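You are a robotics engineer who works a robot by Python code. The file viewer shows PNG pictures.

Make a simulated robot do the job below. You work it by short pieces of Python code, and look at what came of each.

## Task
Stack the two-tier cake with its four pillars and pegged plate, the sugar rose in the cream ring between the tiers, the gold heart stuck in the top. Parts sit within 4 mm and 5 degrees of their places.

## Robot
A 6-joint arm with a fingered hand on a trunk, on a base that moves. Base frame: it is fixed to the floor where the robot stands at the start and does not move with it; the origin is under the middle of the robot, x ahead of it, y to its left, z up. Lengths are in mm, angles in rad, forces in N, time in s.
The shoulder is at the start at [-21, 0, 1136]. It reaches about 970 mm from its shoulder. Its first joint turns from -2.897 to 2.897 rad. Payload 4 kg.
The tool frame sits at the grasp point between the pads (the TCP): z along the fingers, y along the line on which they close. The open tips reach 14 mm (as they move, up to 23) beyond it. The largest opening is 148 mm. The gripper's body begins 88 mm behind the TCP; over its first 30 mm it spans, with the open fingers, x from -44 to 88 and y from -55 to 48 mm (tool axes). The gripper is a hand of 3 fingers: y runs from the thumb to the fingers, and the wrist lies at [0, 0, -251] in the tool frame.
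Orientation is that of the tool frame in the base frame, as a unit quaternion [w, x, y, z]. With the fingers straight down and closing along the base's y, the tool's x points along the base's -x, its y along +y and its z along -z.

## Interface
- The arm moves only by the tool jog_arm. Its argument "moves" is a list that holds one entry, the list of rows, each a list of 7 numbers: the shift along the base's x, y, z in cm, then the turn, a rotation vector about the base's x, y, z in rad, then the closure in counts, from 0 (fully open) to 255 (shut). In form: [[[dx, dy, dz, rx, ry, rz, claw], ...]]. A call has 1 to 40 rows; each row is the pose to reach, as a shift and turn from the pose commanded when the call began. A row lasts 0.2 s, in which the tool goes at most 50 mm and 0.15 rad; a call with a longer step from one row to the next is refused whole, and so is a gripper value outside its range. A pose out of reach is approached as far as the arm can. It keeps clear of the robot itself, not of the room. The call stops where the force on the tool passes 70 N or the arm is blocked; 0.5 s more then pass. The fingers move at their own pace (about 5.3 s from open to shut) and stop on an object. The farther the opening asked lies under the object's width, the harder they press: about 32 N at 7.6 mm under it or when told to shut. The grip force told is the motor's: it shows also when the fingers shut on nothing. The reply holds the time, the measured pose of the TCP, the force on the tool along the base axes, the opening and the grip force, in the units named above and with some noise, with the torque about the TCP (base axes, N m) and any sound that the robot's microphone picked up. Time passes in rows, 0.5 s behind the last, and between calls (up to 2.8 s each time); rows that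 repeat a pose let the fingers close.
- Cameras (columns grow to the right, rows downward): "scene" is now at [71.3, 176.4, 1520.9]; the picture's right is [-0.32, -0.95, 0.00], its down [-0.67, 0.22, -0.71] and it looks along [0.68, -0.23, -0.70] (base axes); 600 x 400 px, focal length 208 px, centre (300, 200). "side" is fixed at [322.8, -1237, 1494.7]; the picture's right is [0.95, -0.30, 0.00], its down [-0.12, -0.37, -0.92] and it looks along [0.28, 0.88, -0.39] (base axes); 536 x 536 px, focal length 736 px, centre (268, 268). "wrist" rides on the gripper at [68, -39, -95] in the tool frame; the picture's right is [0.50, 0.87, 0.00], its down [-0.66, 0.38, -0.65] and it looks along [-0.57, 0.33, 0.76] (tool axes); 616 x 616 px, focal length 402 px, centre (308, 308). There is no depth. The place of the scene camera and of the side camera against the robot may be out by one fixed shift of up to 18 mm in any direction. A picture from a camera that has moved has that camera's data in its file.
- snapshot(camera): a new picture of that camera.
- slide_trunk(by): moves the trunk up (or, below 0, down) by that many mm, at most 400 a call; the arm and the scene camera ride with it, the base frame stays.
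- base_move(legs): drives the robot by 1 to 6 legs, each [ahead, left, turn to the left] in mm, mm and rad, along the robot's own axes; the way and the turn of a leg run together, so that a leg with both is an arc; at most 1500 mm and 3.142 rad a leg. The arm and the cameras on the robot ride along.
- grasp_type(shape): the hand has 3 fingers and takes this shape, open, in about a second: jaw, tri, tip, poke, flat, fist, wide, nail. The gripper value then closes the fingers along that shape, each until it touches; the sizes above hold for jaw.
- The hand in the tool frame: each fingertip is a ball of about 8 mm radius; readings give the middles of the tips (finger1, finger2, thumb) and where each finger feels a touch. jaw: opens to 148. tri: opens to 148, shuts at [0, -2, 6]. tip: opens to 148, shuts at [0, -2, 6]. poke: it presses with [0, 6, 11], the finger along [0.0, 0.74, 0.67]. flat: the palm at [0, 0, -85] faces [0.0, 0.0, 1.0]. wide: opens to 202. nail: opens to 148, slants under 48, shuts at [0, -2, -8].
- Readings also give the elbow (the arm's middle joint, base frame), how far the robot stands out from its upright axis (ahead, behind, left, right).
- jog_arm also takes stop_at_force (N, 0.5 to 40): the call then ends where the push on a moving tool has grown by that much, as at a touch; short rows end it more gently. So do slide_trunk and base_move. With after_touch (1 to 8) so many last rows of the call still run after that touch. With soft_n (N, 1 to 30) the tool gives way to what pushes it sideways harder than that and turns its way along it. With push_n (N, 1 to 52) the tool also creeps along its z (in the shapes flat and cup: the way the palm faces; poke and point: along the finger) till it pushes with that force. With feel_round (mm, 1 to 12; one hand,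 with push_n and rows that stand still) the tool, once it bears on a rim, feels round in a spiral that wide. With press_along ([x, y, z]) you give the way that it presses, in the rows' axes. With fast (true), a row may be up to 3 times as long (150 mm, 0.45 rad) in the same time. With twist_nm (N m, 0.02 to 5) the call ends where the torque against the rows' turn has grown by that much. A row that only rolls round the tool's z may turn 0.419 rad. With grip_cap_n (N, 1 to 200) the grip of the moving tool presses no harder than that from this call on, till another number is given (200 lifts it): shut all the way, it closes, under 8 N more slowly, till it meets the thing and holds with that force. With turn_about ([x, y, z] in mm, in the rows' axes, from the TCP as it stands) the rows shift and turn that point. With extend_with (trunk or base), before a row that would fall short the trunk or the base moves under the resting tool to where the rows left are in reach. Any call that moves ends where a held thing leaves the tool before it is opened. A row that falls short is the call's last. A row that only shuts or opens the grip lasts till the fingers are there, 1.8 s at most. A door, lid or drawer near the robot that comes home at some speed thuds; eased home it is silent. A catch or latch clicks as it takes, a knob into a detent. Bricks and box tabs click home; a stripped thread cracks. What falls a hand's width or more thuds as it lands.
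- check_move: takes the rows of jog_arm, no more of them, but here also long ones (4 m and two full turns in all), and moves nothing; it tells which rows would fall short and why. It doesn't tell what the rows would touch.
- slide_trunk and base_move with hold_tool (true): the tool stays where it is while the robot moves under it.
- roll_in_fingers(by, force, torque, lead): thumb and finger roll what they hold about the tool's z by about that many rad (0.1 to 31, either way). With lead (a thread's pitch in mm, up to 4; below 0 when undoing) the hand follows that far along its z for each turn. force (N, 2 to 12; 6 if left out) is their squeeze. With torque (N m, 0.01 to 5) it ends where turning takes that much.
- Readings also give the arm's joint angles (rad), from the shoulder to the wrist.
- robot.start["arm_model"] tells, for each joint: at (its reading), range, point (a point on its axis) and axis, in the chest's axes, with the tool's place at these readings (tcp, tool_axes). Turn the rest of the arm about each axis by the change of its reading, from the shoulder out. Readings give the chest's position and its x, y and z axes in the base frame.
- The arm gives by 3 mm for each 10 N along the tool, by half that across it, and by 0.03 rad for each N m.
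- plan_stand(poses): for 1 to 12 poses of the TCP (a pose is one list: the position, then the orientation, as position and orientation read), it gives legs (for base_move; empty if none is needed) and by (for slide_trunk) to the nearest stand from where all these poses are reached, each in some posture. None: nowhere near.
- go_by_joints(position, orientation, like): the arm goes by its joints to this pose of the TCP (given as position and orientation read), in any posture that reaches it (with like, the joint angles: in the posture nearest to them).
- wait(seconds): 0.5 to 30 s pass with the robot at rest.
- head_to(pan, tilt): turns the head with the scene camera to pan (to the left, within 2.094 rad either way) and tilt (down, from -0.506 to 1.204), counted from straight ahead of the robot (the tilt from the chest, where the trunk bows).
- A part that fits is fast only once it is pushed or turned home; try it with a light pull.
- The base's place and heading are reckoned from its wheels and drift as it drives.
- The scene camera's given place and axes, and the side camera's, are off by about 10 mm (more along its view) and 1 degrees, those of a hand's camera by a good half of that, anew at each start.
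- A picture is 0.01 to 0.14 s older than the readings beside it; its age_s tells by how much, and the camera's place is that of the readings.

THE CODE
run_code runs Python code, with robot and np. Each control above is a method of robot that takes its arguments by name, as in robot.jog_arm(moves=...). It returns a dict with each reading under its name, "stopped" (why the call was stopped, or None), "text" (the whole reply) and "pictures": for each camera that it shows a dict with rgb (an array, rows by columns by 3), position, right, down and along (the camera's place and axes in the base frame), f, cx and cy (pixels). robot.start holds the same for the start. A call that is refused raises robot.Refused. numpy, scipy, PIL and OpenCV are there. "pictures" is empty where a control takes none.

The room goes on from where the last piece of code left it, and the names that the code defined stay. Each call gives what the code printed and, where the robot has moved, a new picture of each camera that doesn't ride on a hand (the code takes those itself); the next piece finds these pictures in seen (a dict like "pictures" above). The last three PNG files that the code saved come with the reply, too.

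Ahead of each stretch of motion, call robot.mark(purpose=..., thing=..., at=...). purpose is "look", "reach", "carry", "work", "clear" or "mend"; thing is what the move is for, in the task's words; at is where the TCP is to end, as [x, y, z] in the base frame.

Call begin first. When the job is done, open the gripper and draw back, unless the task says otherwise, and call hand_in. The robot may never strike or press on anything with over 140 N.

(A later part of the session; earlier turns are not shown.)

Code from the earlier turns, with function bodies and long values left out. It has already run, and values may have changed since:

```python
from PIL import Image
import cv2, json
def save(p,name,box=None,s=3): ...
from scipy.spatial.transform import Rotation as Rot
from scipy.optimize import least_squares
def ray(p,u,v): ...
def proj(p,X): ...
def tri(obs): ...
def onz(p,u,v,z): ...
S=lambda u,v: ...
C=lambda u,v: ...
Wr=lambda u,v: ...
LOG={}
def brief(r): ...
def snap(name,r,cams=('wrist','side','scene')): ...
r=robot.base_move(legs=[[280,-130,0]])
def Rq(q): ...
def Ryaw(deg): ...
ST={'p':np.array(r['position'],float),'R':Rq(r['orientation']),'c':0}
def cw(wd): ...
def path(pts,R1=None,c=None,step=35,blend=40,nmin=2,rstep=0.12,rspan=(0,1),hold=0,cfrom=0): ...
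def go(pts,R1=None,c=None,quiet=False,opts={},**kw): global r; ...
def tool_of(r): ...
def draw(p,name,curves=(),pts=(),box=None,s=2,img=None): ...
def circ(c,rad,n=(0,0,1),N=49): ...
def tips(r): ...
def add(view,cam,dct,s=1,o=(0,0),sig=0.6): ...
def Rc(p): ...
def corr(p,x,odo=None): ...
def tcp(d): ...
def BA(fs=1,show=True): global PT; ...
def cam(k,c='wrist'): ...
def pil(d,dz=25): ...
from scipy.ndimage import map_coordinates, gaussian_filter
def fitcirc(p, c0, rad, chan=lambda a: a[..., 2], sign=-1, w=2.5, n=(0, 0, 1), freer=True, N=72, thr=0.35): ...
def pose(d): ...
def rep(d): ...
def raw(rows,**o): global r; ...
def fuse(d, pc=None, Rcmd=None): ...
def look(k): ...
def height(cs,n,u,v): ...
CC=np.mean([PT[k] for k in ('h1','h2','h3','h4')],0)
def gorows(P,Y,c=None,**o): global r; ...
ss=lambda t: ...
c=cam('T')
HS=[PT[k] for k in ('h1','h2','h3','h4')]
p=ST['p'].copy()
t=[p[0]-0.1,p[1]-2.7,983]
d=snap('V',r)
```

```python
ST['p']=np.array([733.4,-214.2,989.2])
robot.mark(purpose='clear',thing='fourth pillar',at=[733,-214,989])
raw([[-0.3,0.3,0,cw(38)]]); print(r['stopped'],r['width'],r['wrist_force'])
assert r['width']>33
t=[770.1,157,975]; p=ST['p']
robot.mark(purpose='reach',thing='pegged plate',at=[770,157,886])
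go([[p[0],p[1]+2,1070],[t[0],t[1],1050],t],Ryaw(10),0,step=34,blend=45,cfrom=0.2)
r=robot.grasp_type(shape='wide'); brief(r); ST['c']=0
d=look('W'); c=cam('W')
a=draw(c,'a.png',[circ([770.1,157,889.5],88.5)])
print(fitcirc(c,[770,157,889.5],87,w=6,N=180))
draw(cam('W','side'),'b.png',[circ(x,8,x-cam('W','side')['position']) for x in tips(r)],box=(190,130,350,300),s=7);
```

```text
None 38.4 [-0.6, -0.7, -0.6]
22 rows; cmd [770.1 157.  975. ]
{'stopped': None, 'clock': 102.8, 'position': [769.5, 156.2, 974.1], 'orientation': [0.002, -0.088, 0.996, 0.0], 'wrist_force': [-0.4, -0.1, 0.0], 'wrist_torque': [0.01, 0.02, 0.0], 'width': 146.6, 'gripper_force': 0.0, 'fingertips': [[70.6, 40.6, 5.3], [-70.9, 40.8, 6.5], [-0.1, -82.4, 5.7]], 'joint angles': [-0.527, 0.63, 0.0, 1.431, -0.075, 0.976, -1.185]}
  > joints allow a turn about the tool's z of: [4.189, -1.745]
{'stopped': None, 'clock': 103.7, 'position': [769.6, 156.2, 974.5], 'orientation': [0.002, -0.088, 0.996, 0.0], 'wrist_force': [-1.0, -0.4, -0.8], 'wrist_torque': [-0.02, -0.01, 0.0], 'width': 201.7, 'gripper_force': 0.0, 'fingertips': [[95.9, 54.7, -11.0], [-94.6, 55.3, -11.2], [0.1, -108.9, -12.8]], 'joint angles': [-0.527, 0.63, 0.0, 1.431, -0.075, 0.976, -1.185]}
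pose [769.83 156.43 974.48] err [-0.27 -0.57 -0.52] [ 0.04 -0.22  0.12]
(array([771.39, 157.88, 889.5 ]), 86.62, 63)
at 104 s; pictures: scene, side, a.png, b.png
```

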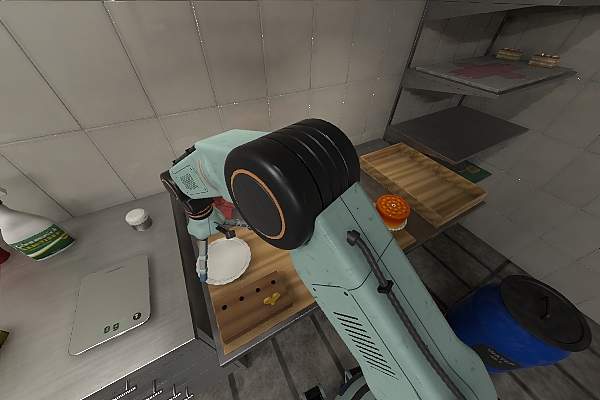

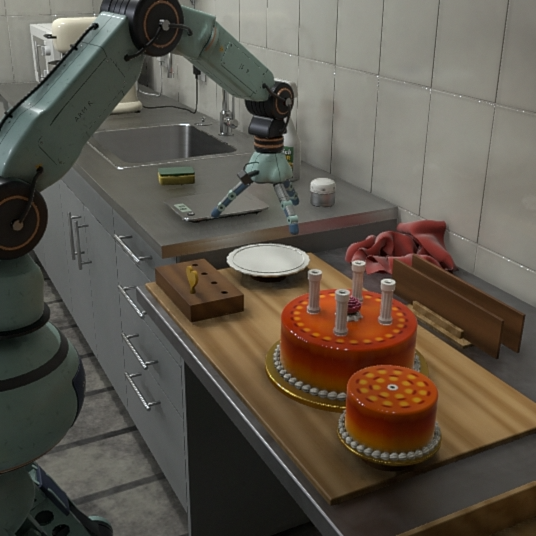

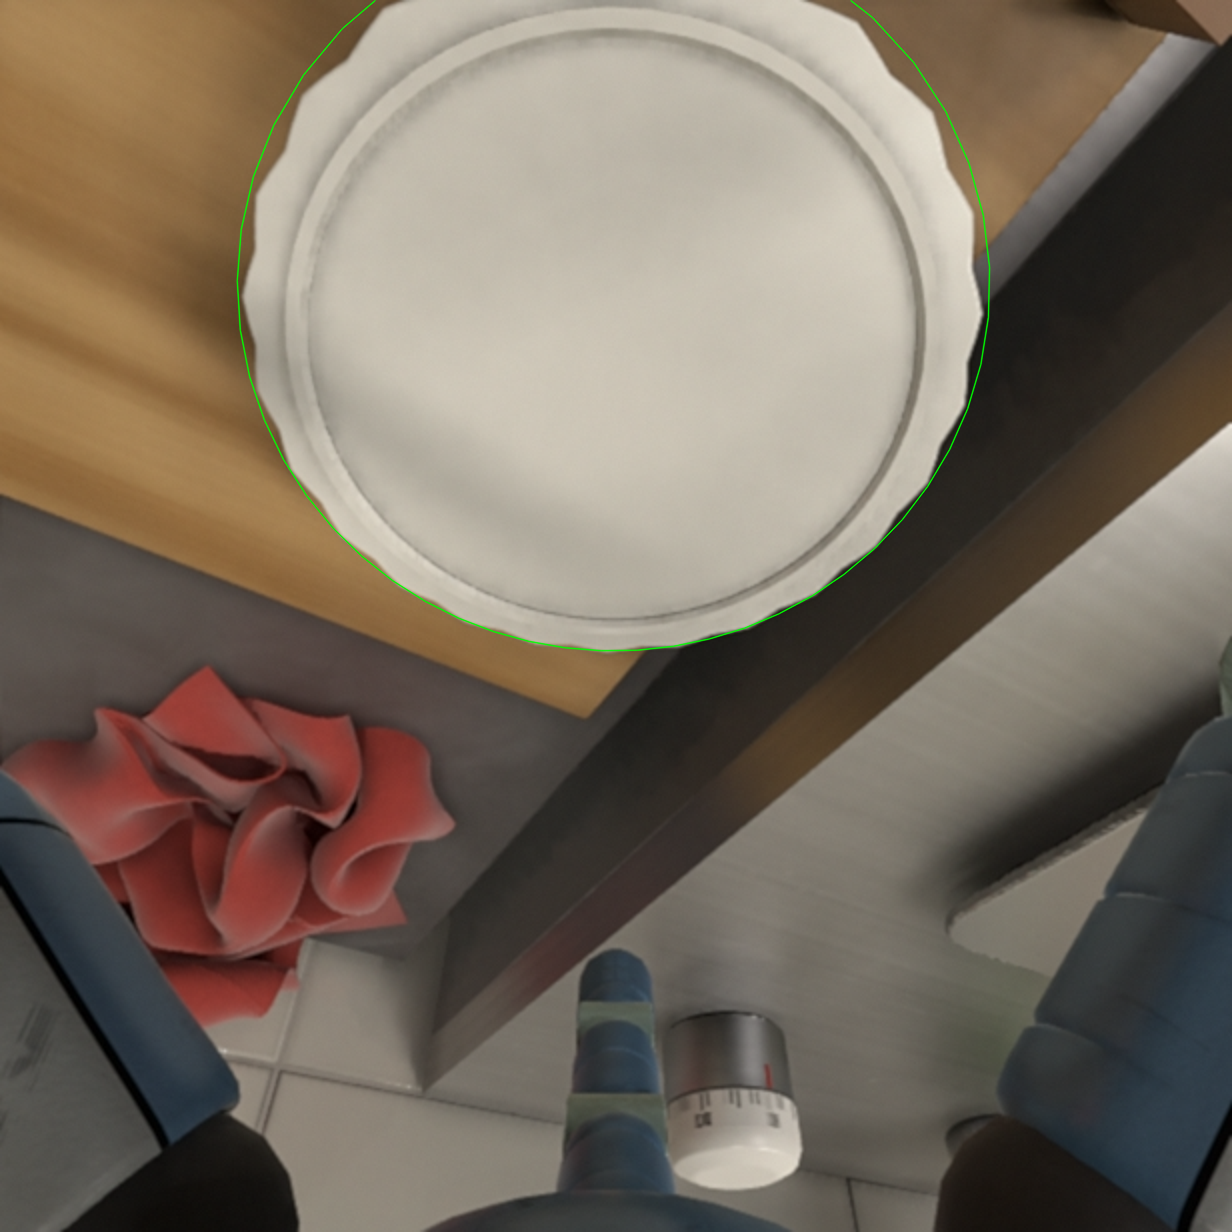

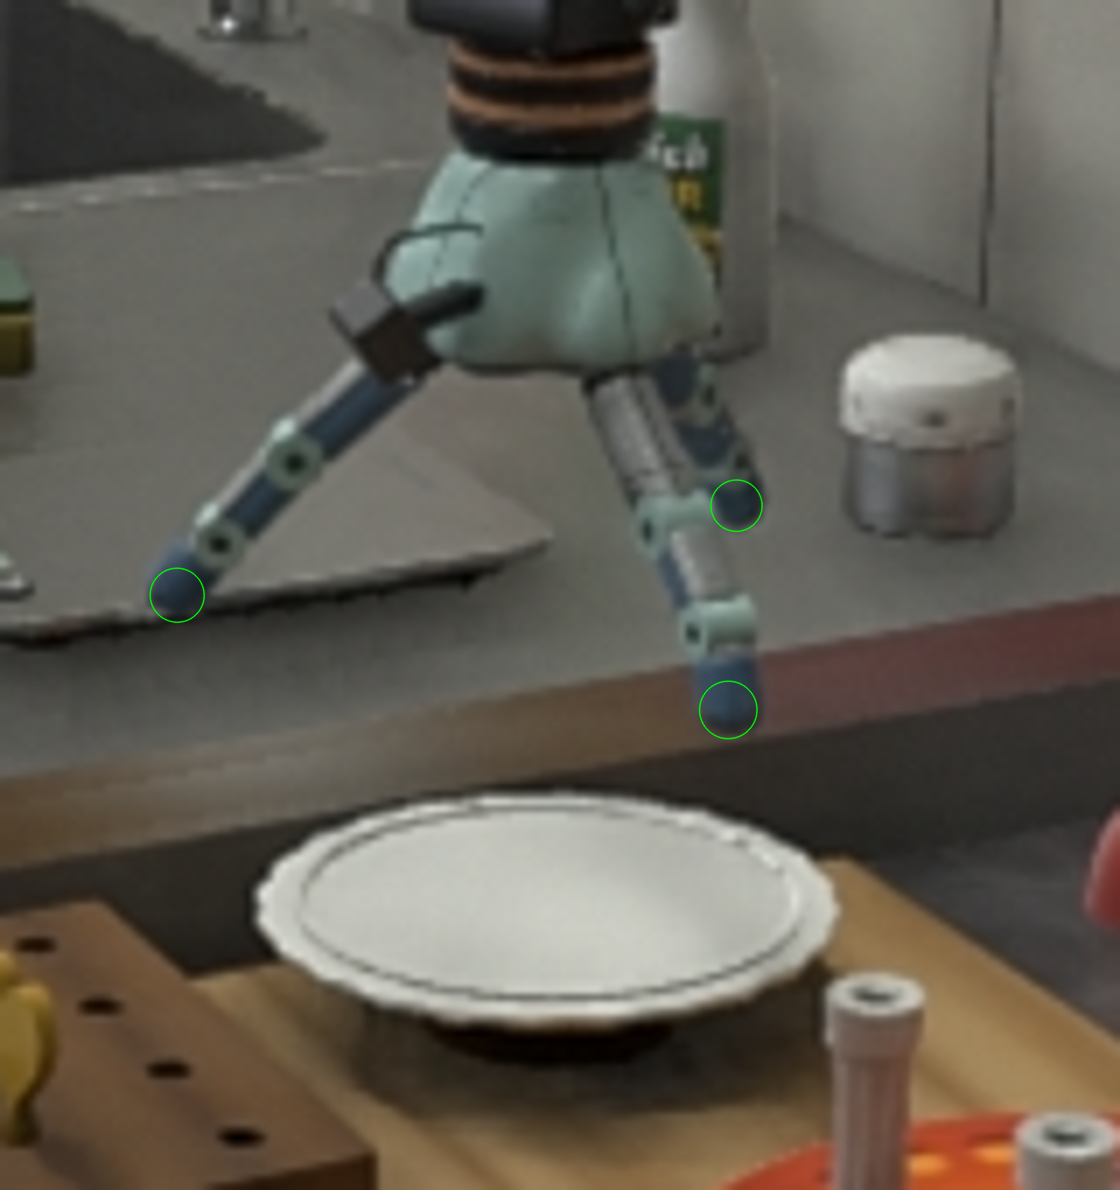

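```python
def rect(p,c,z,half=100,res=5):
    t=(np.arange(2*half*res)+0.5)/res-half
    X=np.stack([c[0]-t[:,None]+0*t[None,:],c[1]-t[None,:]+0*t[:,None],np.full((len(t),)*2,z)],-1)
    uv=proj(p,X)-0.5
    return cv2.remap(p['rgb'],uv[...,0].astype(np.float32),uv[...,1].astype(np.float32),cv2.INTER_CUBIC)
tipsW=[(383,8),(302,96),(256,195),(241,297),(858,22),(932,111),(973,211),(983,313),(966,406),(929,484),(878,545),(816,594)]
for z in (885,887,889):
    X=np.array([onz(cam('W'),u/2,v/2,z) for u,v in tipsW])
    s=least_squares(lambda x:np.linalg.norm(X[:,:2]-x[:2],axis=1)-x[2],[770,157,88]); print(z,s.x,s.fun.std())
ang=np.degrees(np.arctan2(X[:,1]-s.x[1],X[:,0]-s.x[0])); print(ang, ang%15)
tipsT=[(222,448),(306,457),(142,457),(77,485),(34,525),(17,573),(20,621)]
for z in (885,887,889):
    X=np.array([onz(cam('T'),u/2,v/2,z) for u,v in tipsT]); print(z,X[:3,:2].ravel(),onz(cam('W'),383/2,4,z),onz(cam('W'),151,48,z))
Image.fromarray(np.vstack([np.hstack([rect(cam(k),[771,158],887,res=3) for k in ks]) for ks in ('WT','BN')])).save('a.png')
```

```text
885 [773.1  159.26  89.99] 0.16236973115221165
887 [772.33 158.62  89.04] 0.1606492700291805
889 [771.57 157.98  88.09] 0.15892880890617728
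[-111.21  -96.2   -81.39  -66.19 -170.92  174.4   159.57  144.25  128.94  113.97   99.4    84.08] [8.79 8.8  8.61 8.81 9.08 9.4  9.57 9.25 8.94 8.97 9.4  9.08]
885 [704.31 102.09 691.8  121.31 721.66  86.01] [740.47  75.2  885.  ] [763.38  69.88 885.  ]
887 [702.72 102.19 690.34 121.22 719.9   86.27] [740.05  75.45 887.  ] [762.72  70.18 887.  ]
889 [701.13 102.29 688.87 121.13 718.13  86.54] [739.63  75.7  889.  ] [762.06  70.49 889.  ]
at 104 s; pictures: a.png
```

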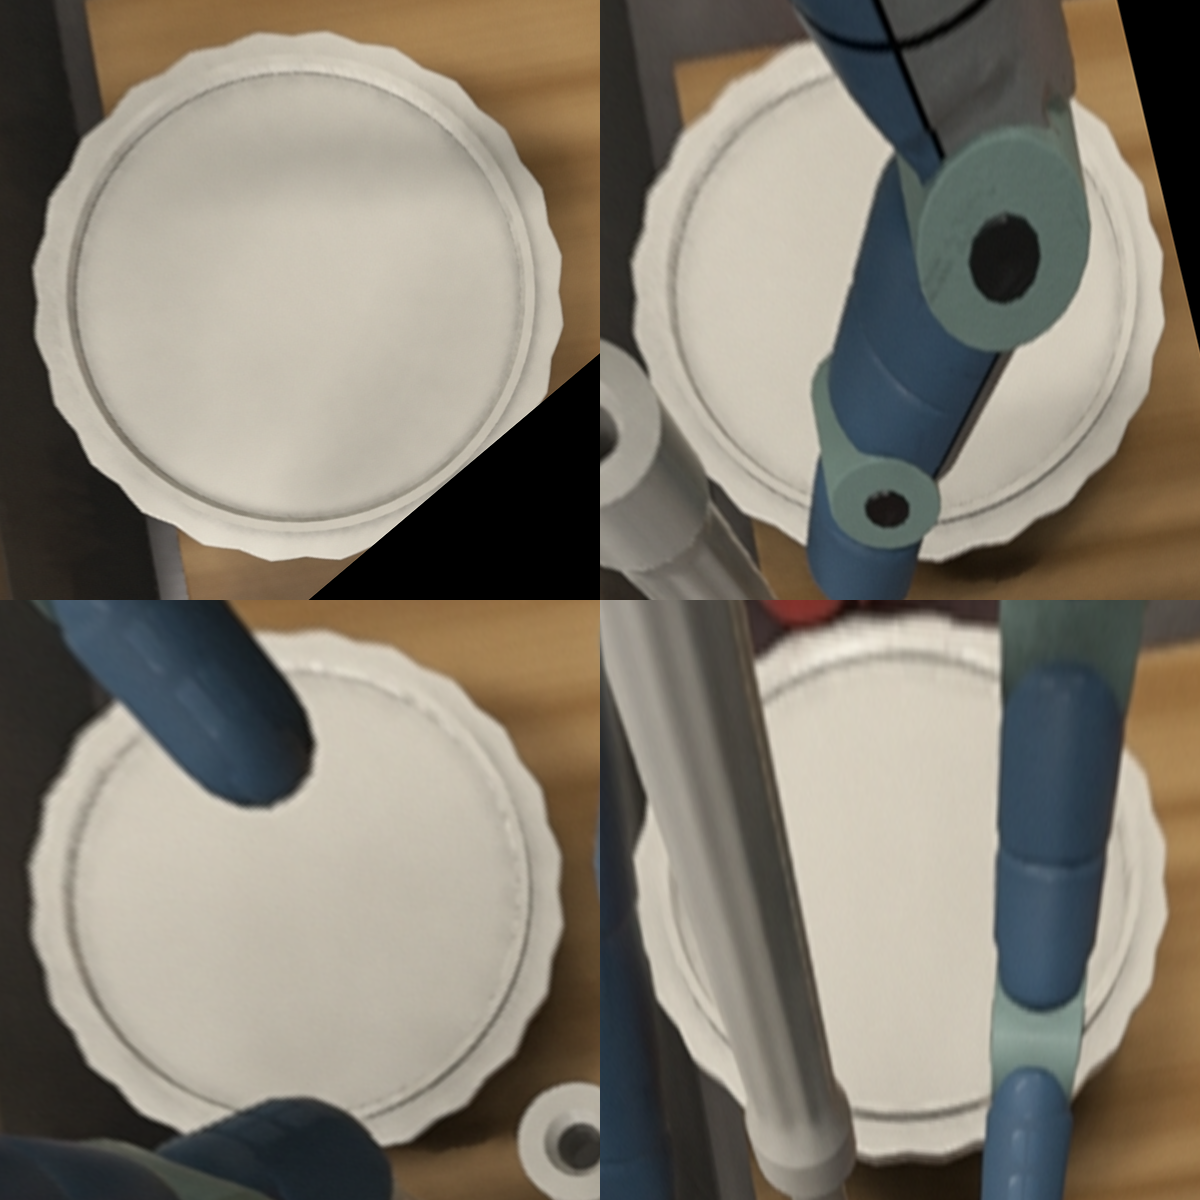

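```python
t=[771.3,157.9,880.5]
robot.mark(purpose='reach',thing='pegged plate',at=t)
go([t],Ryaw(16.6),19,step=18,rspan=(0,0.7))
d=look('X'); c=cam('X')
a=draw(c,'a.png',[circ([*tcp(d)[0][:2],888.5],88.3)])
draw(cam('X','side'),'b.png',[circ(x,8,x-cam('X','side')['position']) for x in tips(r)],box=(200,190,340,300),s=8);
print(tips(r))
```

```text
8 rows; cmd [771.3 157.9 880.5]
{'stopped': None, 'clock': 105.8, 'position': [770.6, 157.1, 880.3], 'orientation': [-0.003, -0.146, 0.989, 0.0], 'wrist_force': [-0.5, 0.3, -0.2], 'wrist_torque': [0.01, 0.02, 0.0], 'width': 187.2, 'gripper_force': 0.1, 'fingertips': [[88.0, 50.3, -6.8], [-86.8, 50.3, -7.3], [-0.5, -100.5, -7.8]], 'joint angles': [-0.517, 0.782, 0.0, 1.45, -0.082, 0.81, -1.295]}
  > joints allow a turn about the tool's z of: [4.189, -1.571]
pose [770.95 157.4  879.28] err [-0.35 -0.5  -1.22] [-0.06  0.26  0.16]
[[671.86 179.83 887.67]
 [839.21 230.34 887.13]
 [800.16  61.04 888.01]]
at 106 s; pictures: scene, side, a.png, b.png
```

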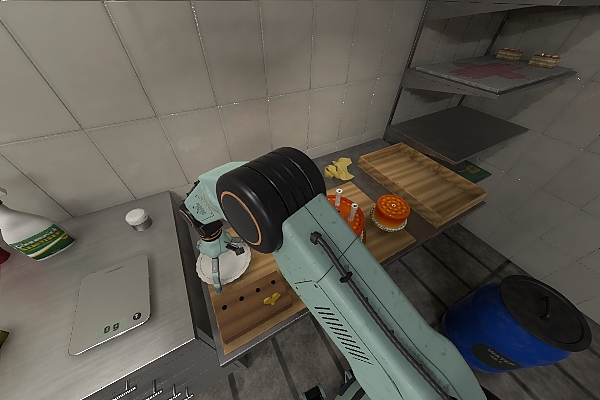

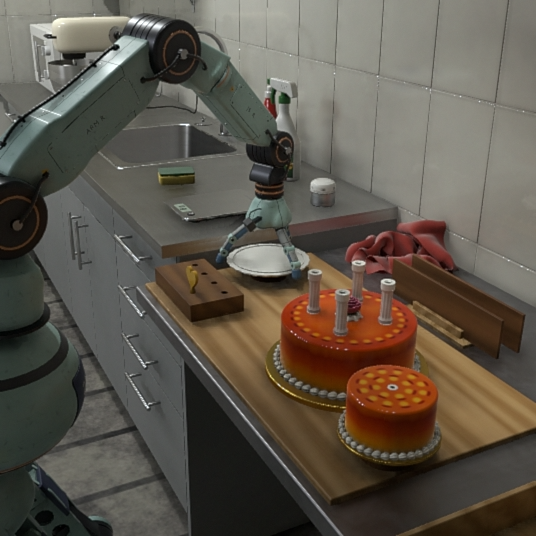

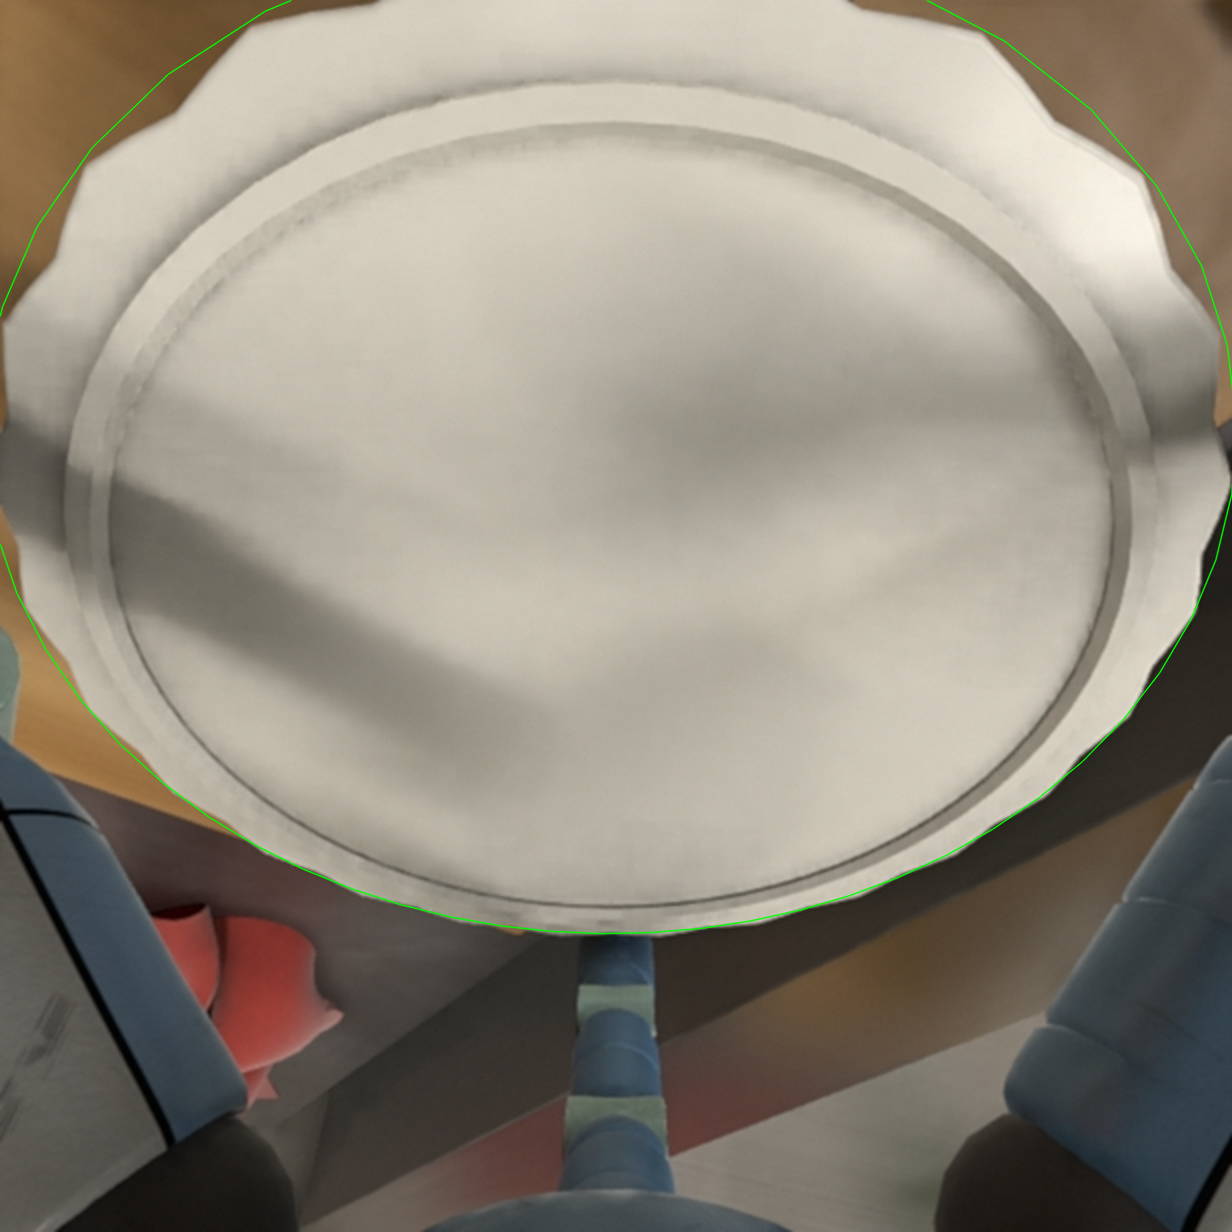

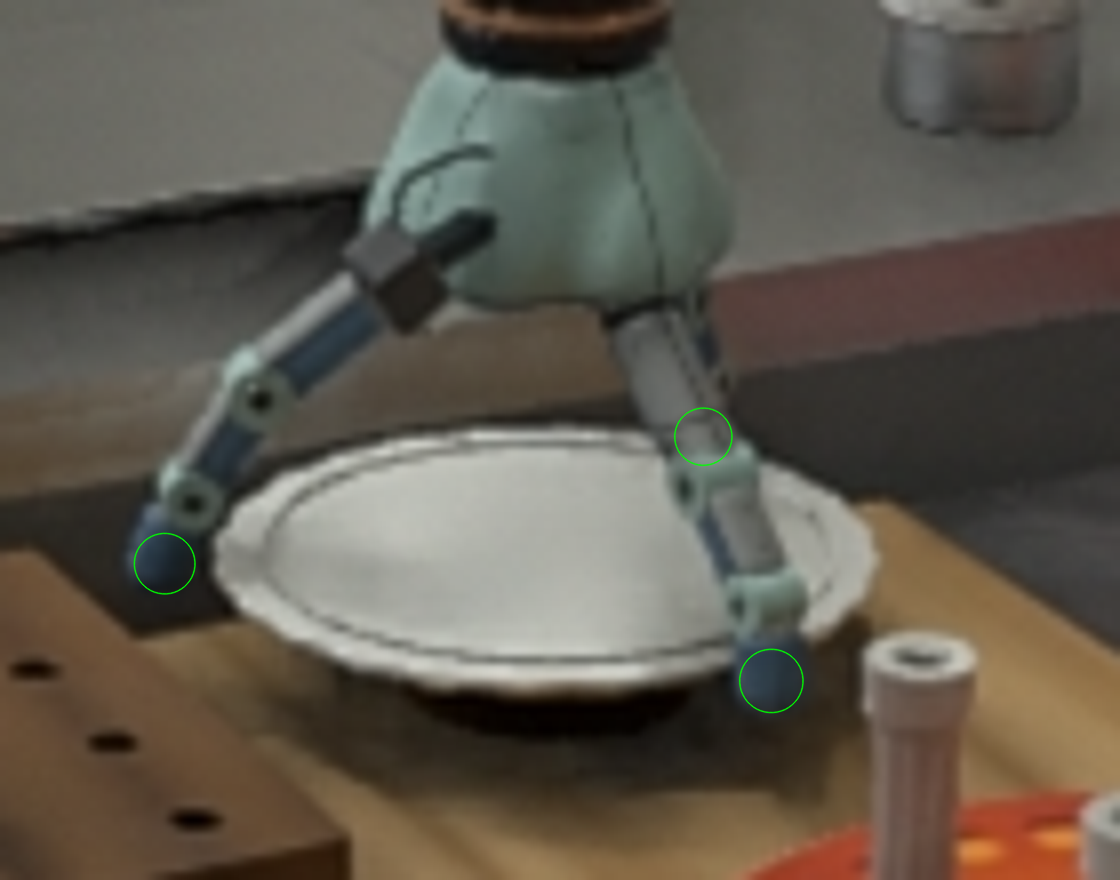

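```python
raw([[0,0,0,255]],grip_cap_n=15); brief(r)
d=look('Y'); c=cam('Y')
a=draw(c,'a.png',[circ([*tcp(d)[0][:2],888.5],88.3)],s=1.5)
draw(cam('Y','side'),'b.png',[circ(x,8,x-cam('Y','side')['position']) for x in tips(r)],box=(200,190,340,300),s=8);
```

```text
{'stopped': None, 'clock': 107.3, 'position': [770.9, 159.1, 882.5], 'orientation': [-0.003, -0.146, 0.989, 0.0], 'wrist_force': [0.3, 1.0, 3.1], 'wrist_torque': [0.06, 0.06, -0.01], 'width': 172.6, 'gripper_force': 14.6, 'fingertips': [[80.7, 46.7, -1.7], [-79.2, 45.2, -0.6], [0.6, -94.6, -1.4]], 'joint angles': [-0.517, 0.78, 0.0, 1.449, -0.079, 0.813, -1.299]}
  > mean force: [0.01, 0.07, 1.69]
  > touch: [[75.4, 42.5, -7.6], [-74.4, 41.9, -9.8], [0.1, -88.5, -8.6]]
  > joints allow a turn about the tool's z of: [4.189, -1.571]
pose [771.39 158.77 881.44] err [0.09 0.87 0.94] [-0.02  0.29  0.13]
at 107 s; pictures: scene, side, a.png, b.png
```

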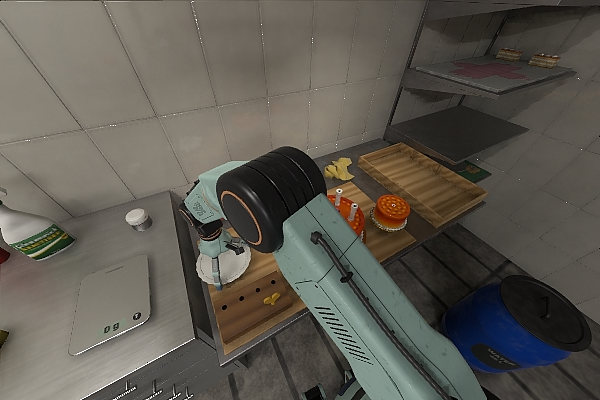

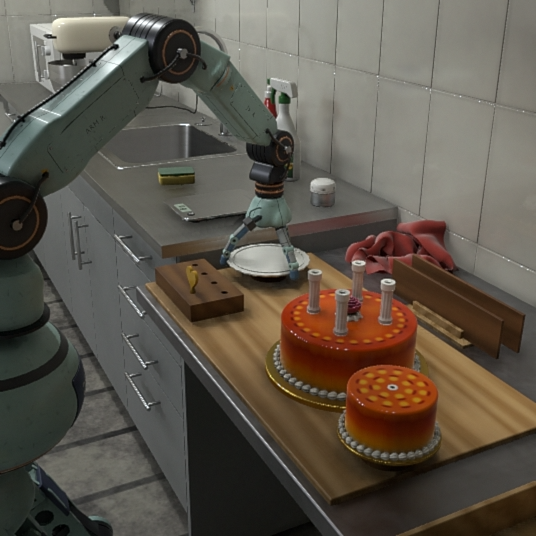

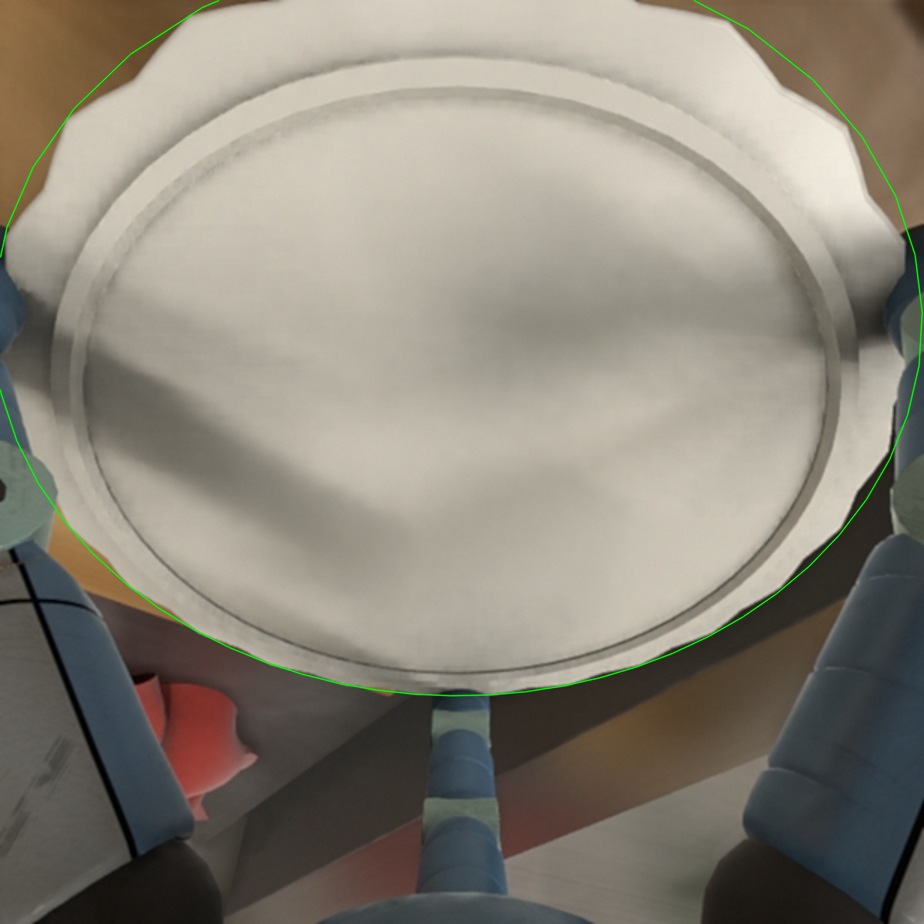

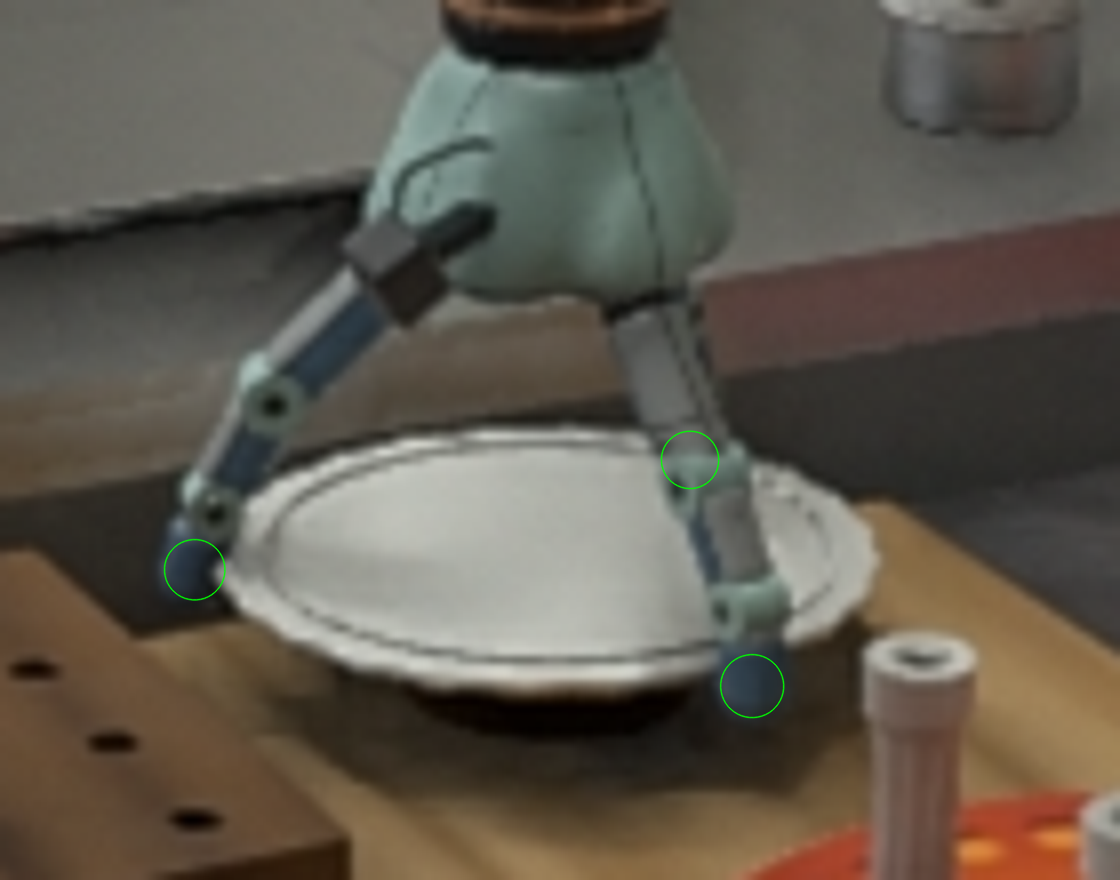

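```python
robot.mark(purpose='carry',thing='pegged plate',at=[782,-245,1012])
p=ST['p']
go([[p[0],p[1],915]],step=12)
d=look('Z'); c=cam('Z')
def plate_in_hand(k,dz=7):
    p,R=tcp(LOG[k]); n=-R.apply([0,0,1]); return circ(p+n*dz,88.3,n,97)
a=draw(c,'a.png',[plate_in_hand('Z')],s=1.5)
draw(cam('Z','side'),'b.png',box=(200,190,340,300),s=8);
```

```text
5 rows; cmd [771.3 157.9 915. ]
{'stopped': None, 'clock': 108.6, 'position': [771.2, 156.6, 914.6], 'orientation': [-0.002, -0.146, 0.989, 0.0], 'wrist_force': [-0.7, -0.7, 0.3], 'wrist_torque': [0.0, 0.0, -0.01], 'width': 172.7, 'gripper_force': 15.2, 'fingertips': [[80.7, 46.7, -1.7], [-79.2, 45.2, -0.6], [0.6, -94.6, -1.4]], 'joint angles': [-0.52, 0.724, 0.0, 1.447, -0.079, 0.871, -1.299]}
  > touch: [[74.6, 43.0, -6.7], [-75.4, 42.4, -8.1], [0.1, -87.1, -8.1]]
  > joints allow a turn about the tool's z of: [4.189, -1.571]
pose [771.46 156.88 914.49] err [ 0.16 -1.02 -0.51] [-0.05  0.24  0.14]
at 109 s; pictures: scene, side, a.png, b.png
```

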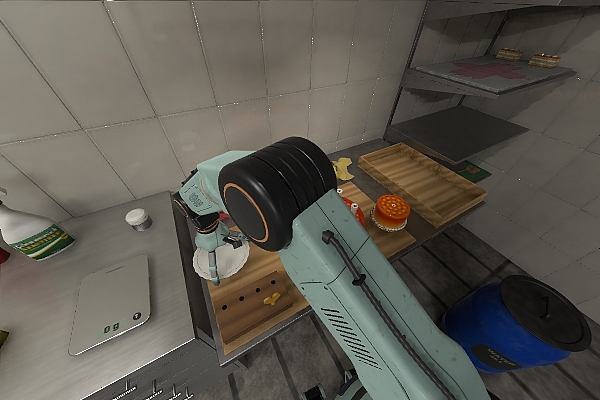

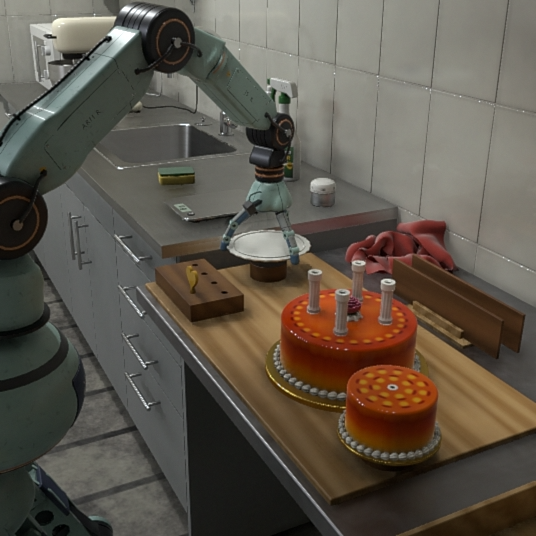

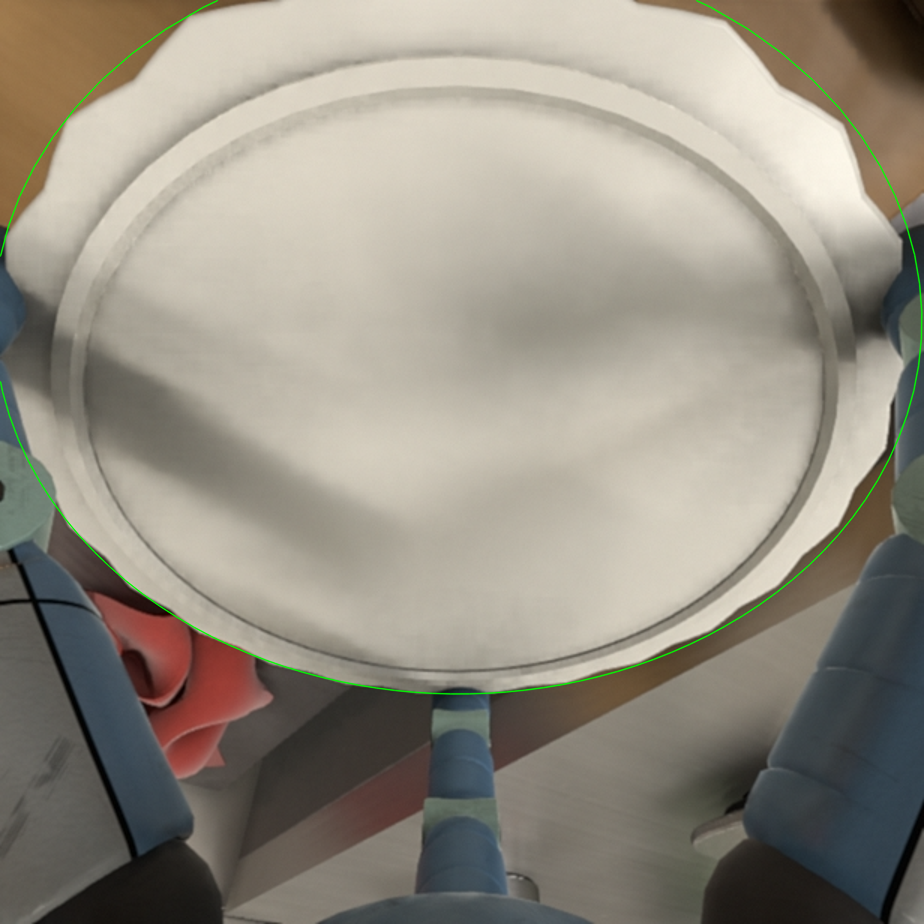

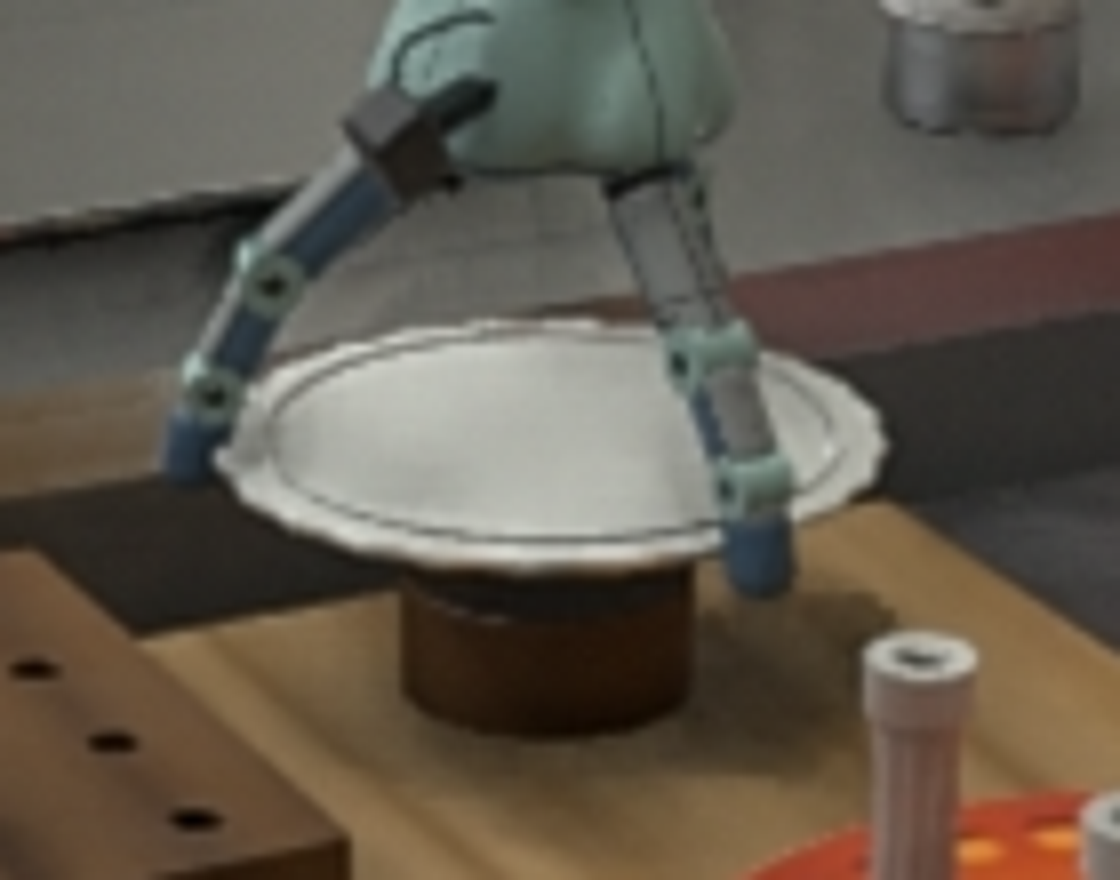

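```python
p=ST['p']
go([[p[0],p[1]-15,1150],[778,-90,1185]],step=30,blend=140)
d=look('a'); c=cam('a')
def avg(c,n=6):
    return np.mean([robot.snapshot(camera=c)['pictures'][c]['rgb'].astype(float) for i in range(n)],0).round().astype(np.uint8)
d['side']['rgb']=avg('side')
a=draw(c,'a.png',[plate_in_hand('a')],s=1.5)
u,v=proj(cam('a','side'),ST['p']).astype(int); print(u-65,v-35)
draw(cam('a','side'),'b.png',box=(u-65,v-35,u+65,v+35),s=10);
```

```text
22 rows; cmd [ 778.  -90. 1185.]
{'stopped': None, 'clock': 113.5, 'position': [777.3, -90.4, 1184.4], 'orientation': [-0.001, -0.145, 0.989, 0.0], 'wrist_force': [-0.1, 0.2, -1.0], 'wrist_torque': [0.03, 0.05, 0.0], 'width': 172.6, 'gripper_force': 14.8, 'fingertips': [[80.7, 46.7, -1.7], [-79.2, 45.2, -0.6], [0.6, -94.6, -1.4]], 'joint angles': [-0.087, 0.264, 0.0, 1.395, -0.01, 1.365, -1.777]}
  > touch: [[75.3, 41.7, -7.2], [-73.1, 43.1, -6.9], [0.3, -87.8, -7.6]]
  > joints allow a turn about the tool's z of: [4.712, -1.222]
pose [ 777.47  -90.31 1183.7 ] err [-0.53 -0.31 -1.3 ] [0.03 0.09 0.09]
252 113
at 113 s; pictures: scene, side, a.png, b.png
```

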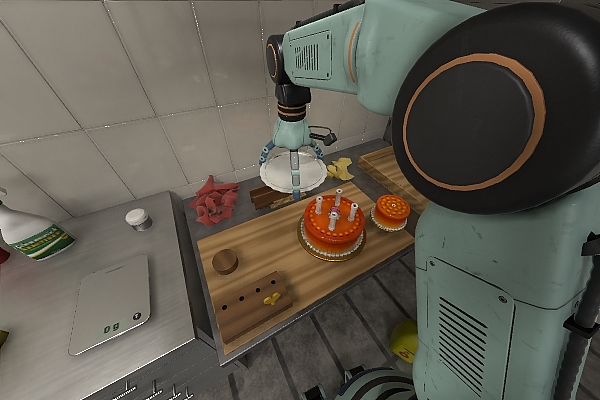

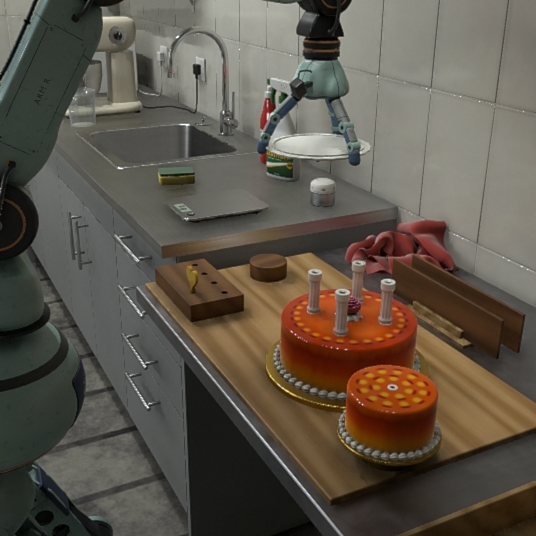

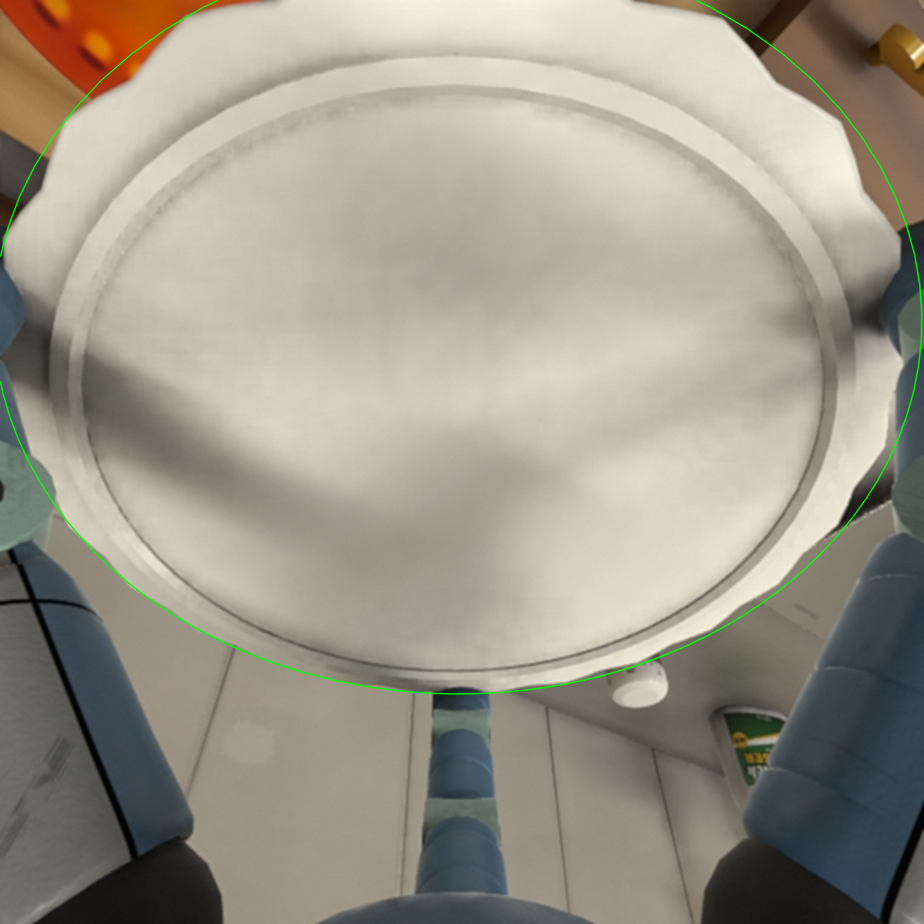

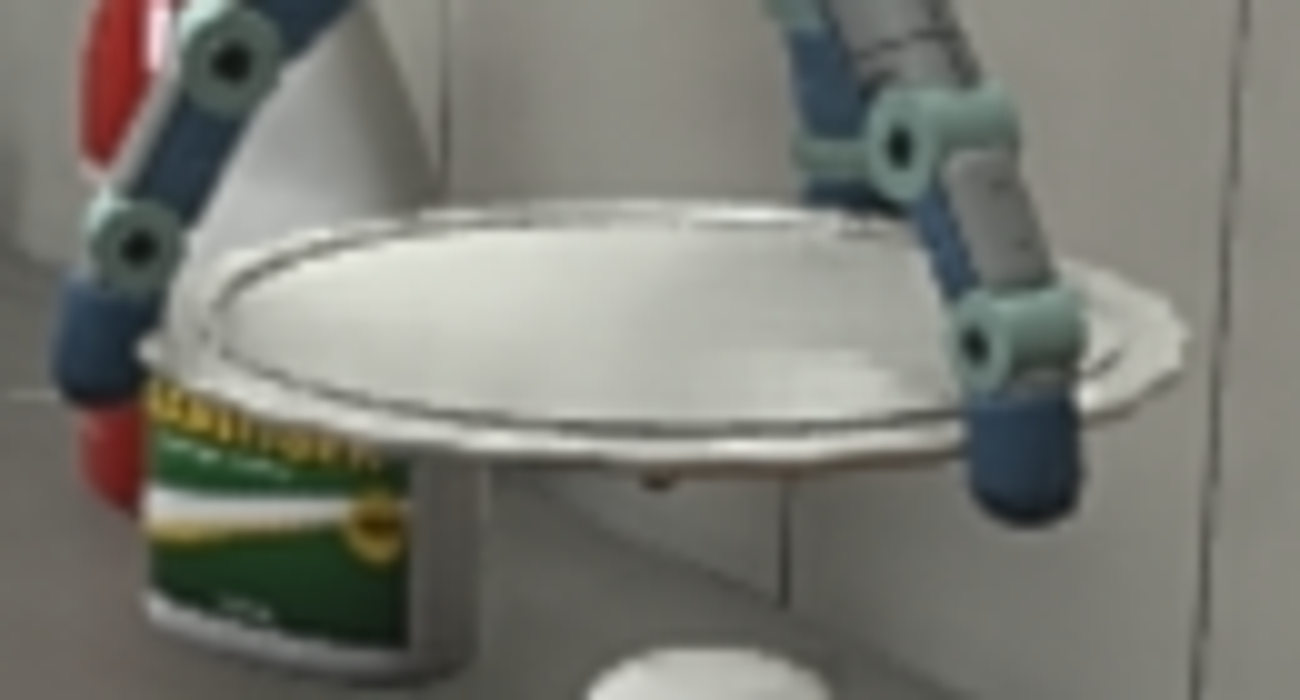

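```python
def toolcam(k):
    c=cam(k); p,R=tcp(LOG[k]); Ri=R.inv(); q=dict(c)
    q.update(position=Ri.apply(c['position']-p),right=Ri.apply(c['right']),down=Ri.apply(c['down']),along=Ri.apply(c['along'])); return q
# rim model in the tool frame: x=[cx,cy,cz,tiltx,tilty,phase(deg),Rtip,depth]
def rim(x,th,dr=0):
    u=np.abs((th+7.5)%15-7.5)/7.5; rr=x[6]-x[7]*u+dr; a=np.radians(th+x[5])
    L=np.stack([rr*np.cos(a),rr*np.sin(a),0*rr*a],-1)
    return L@Rot.from_rotvec([x[3],x[4],0],degrees=True).as_matrix().T+x[:3]
def fitplate(k,x0,Rtip=88.0):
    tc=toolcam(k); g=gaussian_filter(tc['rgb'].astype(float)[...,2],0.7); x=np.array(x0,float); th=np.arange(0,360,0.5)
    for w in (4,2,1.2):
        dr=np.linspace(-w,w,33); uv=proj(tc,rim(x,th[:,None],dr[None,:]))
        ok=((uv>1)&(uv<615)).all((1,2))
        a=(th+x[5])%360
        for f,hw in ((30,22),(270,22),(150,9)): ok&=np.abs((a-f-(14 if f==30 else -14 if f==270 else 0)+180)%360-180)>hw
        I=map_coordinates(g,[uv[...,1]-.5,uv[...,0]-.5],order=1); G=-np.gradient(I,axis=1); j=G.argmax(1)
        ok&=(I[:,0]-I[:,-1]>15)&(j>0)&(j<32); E=uv[np.arange(len(th)),j][ok]
        D=np.array([ray(tc,*e)[1] for e in E]); o=tc['position']
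        def f(x):
            M=Rot.from_rotvec([x[3],x[4],0],degrees=True).as_matrix(); ol=(o-x[:3])@M; Dl=D@M; X=ol-Dl*(ol[2]/Dl[:,2])[:,None]
            t=np.degrees(np.arctan2(X[:,1],X[:,0]))-x[5]; u=np.abs((t+7.5)%15-7.5)/7.5
            return np.r_[np.hypot(X[:,0],X[:,1])-(x[6]-x[7]*u),(x[6]-Rtip)*50]
        s=least_squares(f,x,loss='soft_l1',f_scale=0.2); x=s.x
    return x,np.median(np.abs(s.fun)),len(E)
x0=[0,0,-7,0,0,7.5,88,2]
for k in 'XYZa':
    x,e,n=fitplate(k,x0); p,R=tcp(LOG[k]); nrm=R.apply(Rot.from_rotvec([x[3],x[4],0],degrees=True).apply([0,0,-1]))
    v=R.apply(rim(x,np.array(0.))-x[:3]); print(k,x,round(e,2),n,'world',p+R.apply(x[:3]),np.degrees(nrm[:2]),np.degrees(np.arctan2(v[1],v[0]))%15)
XP=x
draw(toolcam('a'),'a.png',[rim(x,np.arange(0,361,2.5))],s=1.8)
cs=cam('a','side'); pc=p+R.apply(x[:3])
o,dd=ray(cs,252+65.7,113+48.5)
ts=np.linspace(1100,1270,4000); X=o+dd*ts[:,None]; i=np.argmin(np.abs(np.linalg.norm((X-pc)[:,:2],axis=1)-59.4)); print('peg',X[i]-pc,np.degrees(np.arctan2(*(X[i]-pc)[1::-1])))
draw(cs,'b.png',[p+R.apply(rim(x,np.arange(0,361,2.5)))],box=(252,113,382,183),s=10)
print([ (round(np.degrees(np.arctan2(*(PT[k]-CC)[1::-1]))%90,2),round(np.linalg.norm((PT[k]-CC)[:2]),2)) for k in ('h1','h2','h3','h4')])
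print([fitcirc(cs,PT[n]+[0,0,69.5],11,w=3)[0]-PT[n] for n in ('h1','h2','h3','h4')])
draw(cs,'c.png',[circ(PT[n]+[0,0,69.5],11) for n in ('h1','h2','h3','h4')],[CC+[0,0,35.4]],box=(290,245,410,345),s=7);
```

```text
X [-0.12  0.15 -9.18 -0.27 -0.45  7.79 88.    2.05] 0.07 429 world [771.17 157.75 888.87] [-0.18 -0.34] 8.91483074637165
Y [-0.15 -0.33 -7.14 -0.08 -0.48  7.81 88.    2.1 ] 0.07 425 world [771.63 158.21 888.26] [-0.24 -0.2 ] 8.870306073424814
Z [-0.23 -0.37 -6.63  0.2  -0.57  7.81 88.    2.05] 0.07 426 world [771.76 156.93 921.3 ] [-0.44  0.06] 8.88680982176146
a [-0.19 -0.64 -6.47  0.14 -0.63  7.69 88.    2.03] 0.06 353 world [ 778.02  -90.77 1190.61] [-0.59 -0.07] 8.964472598089657
peg [-21.4  -55.4  -12.18] -111.11788024703111
[(np.float64(54.74), np.float64(59.47)), (np.float64(54.69), np.float64(59.47)), (np.float64(54.85), np.float64(59.55)), (np.float64(54.77), np.float64(59.36))]
[array([ 0.57,  1.22, 69.5 ]), array([ 0.74,  0.39, 69.5 ]), array([-0.61, -0.44, 69.5 ]), array([ 0.17,  0.35, 69.5 ])]
at 113 s; pictures: a.png, b.png, c.png
```

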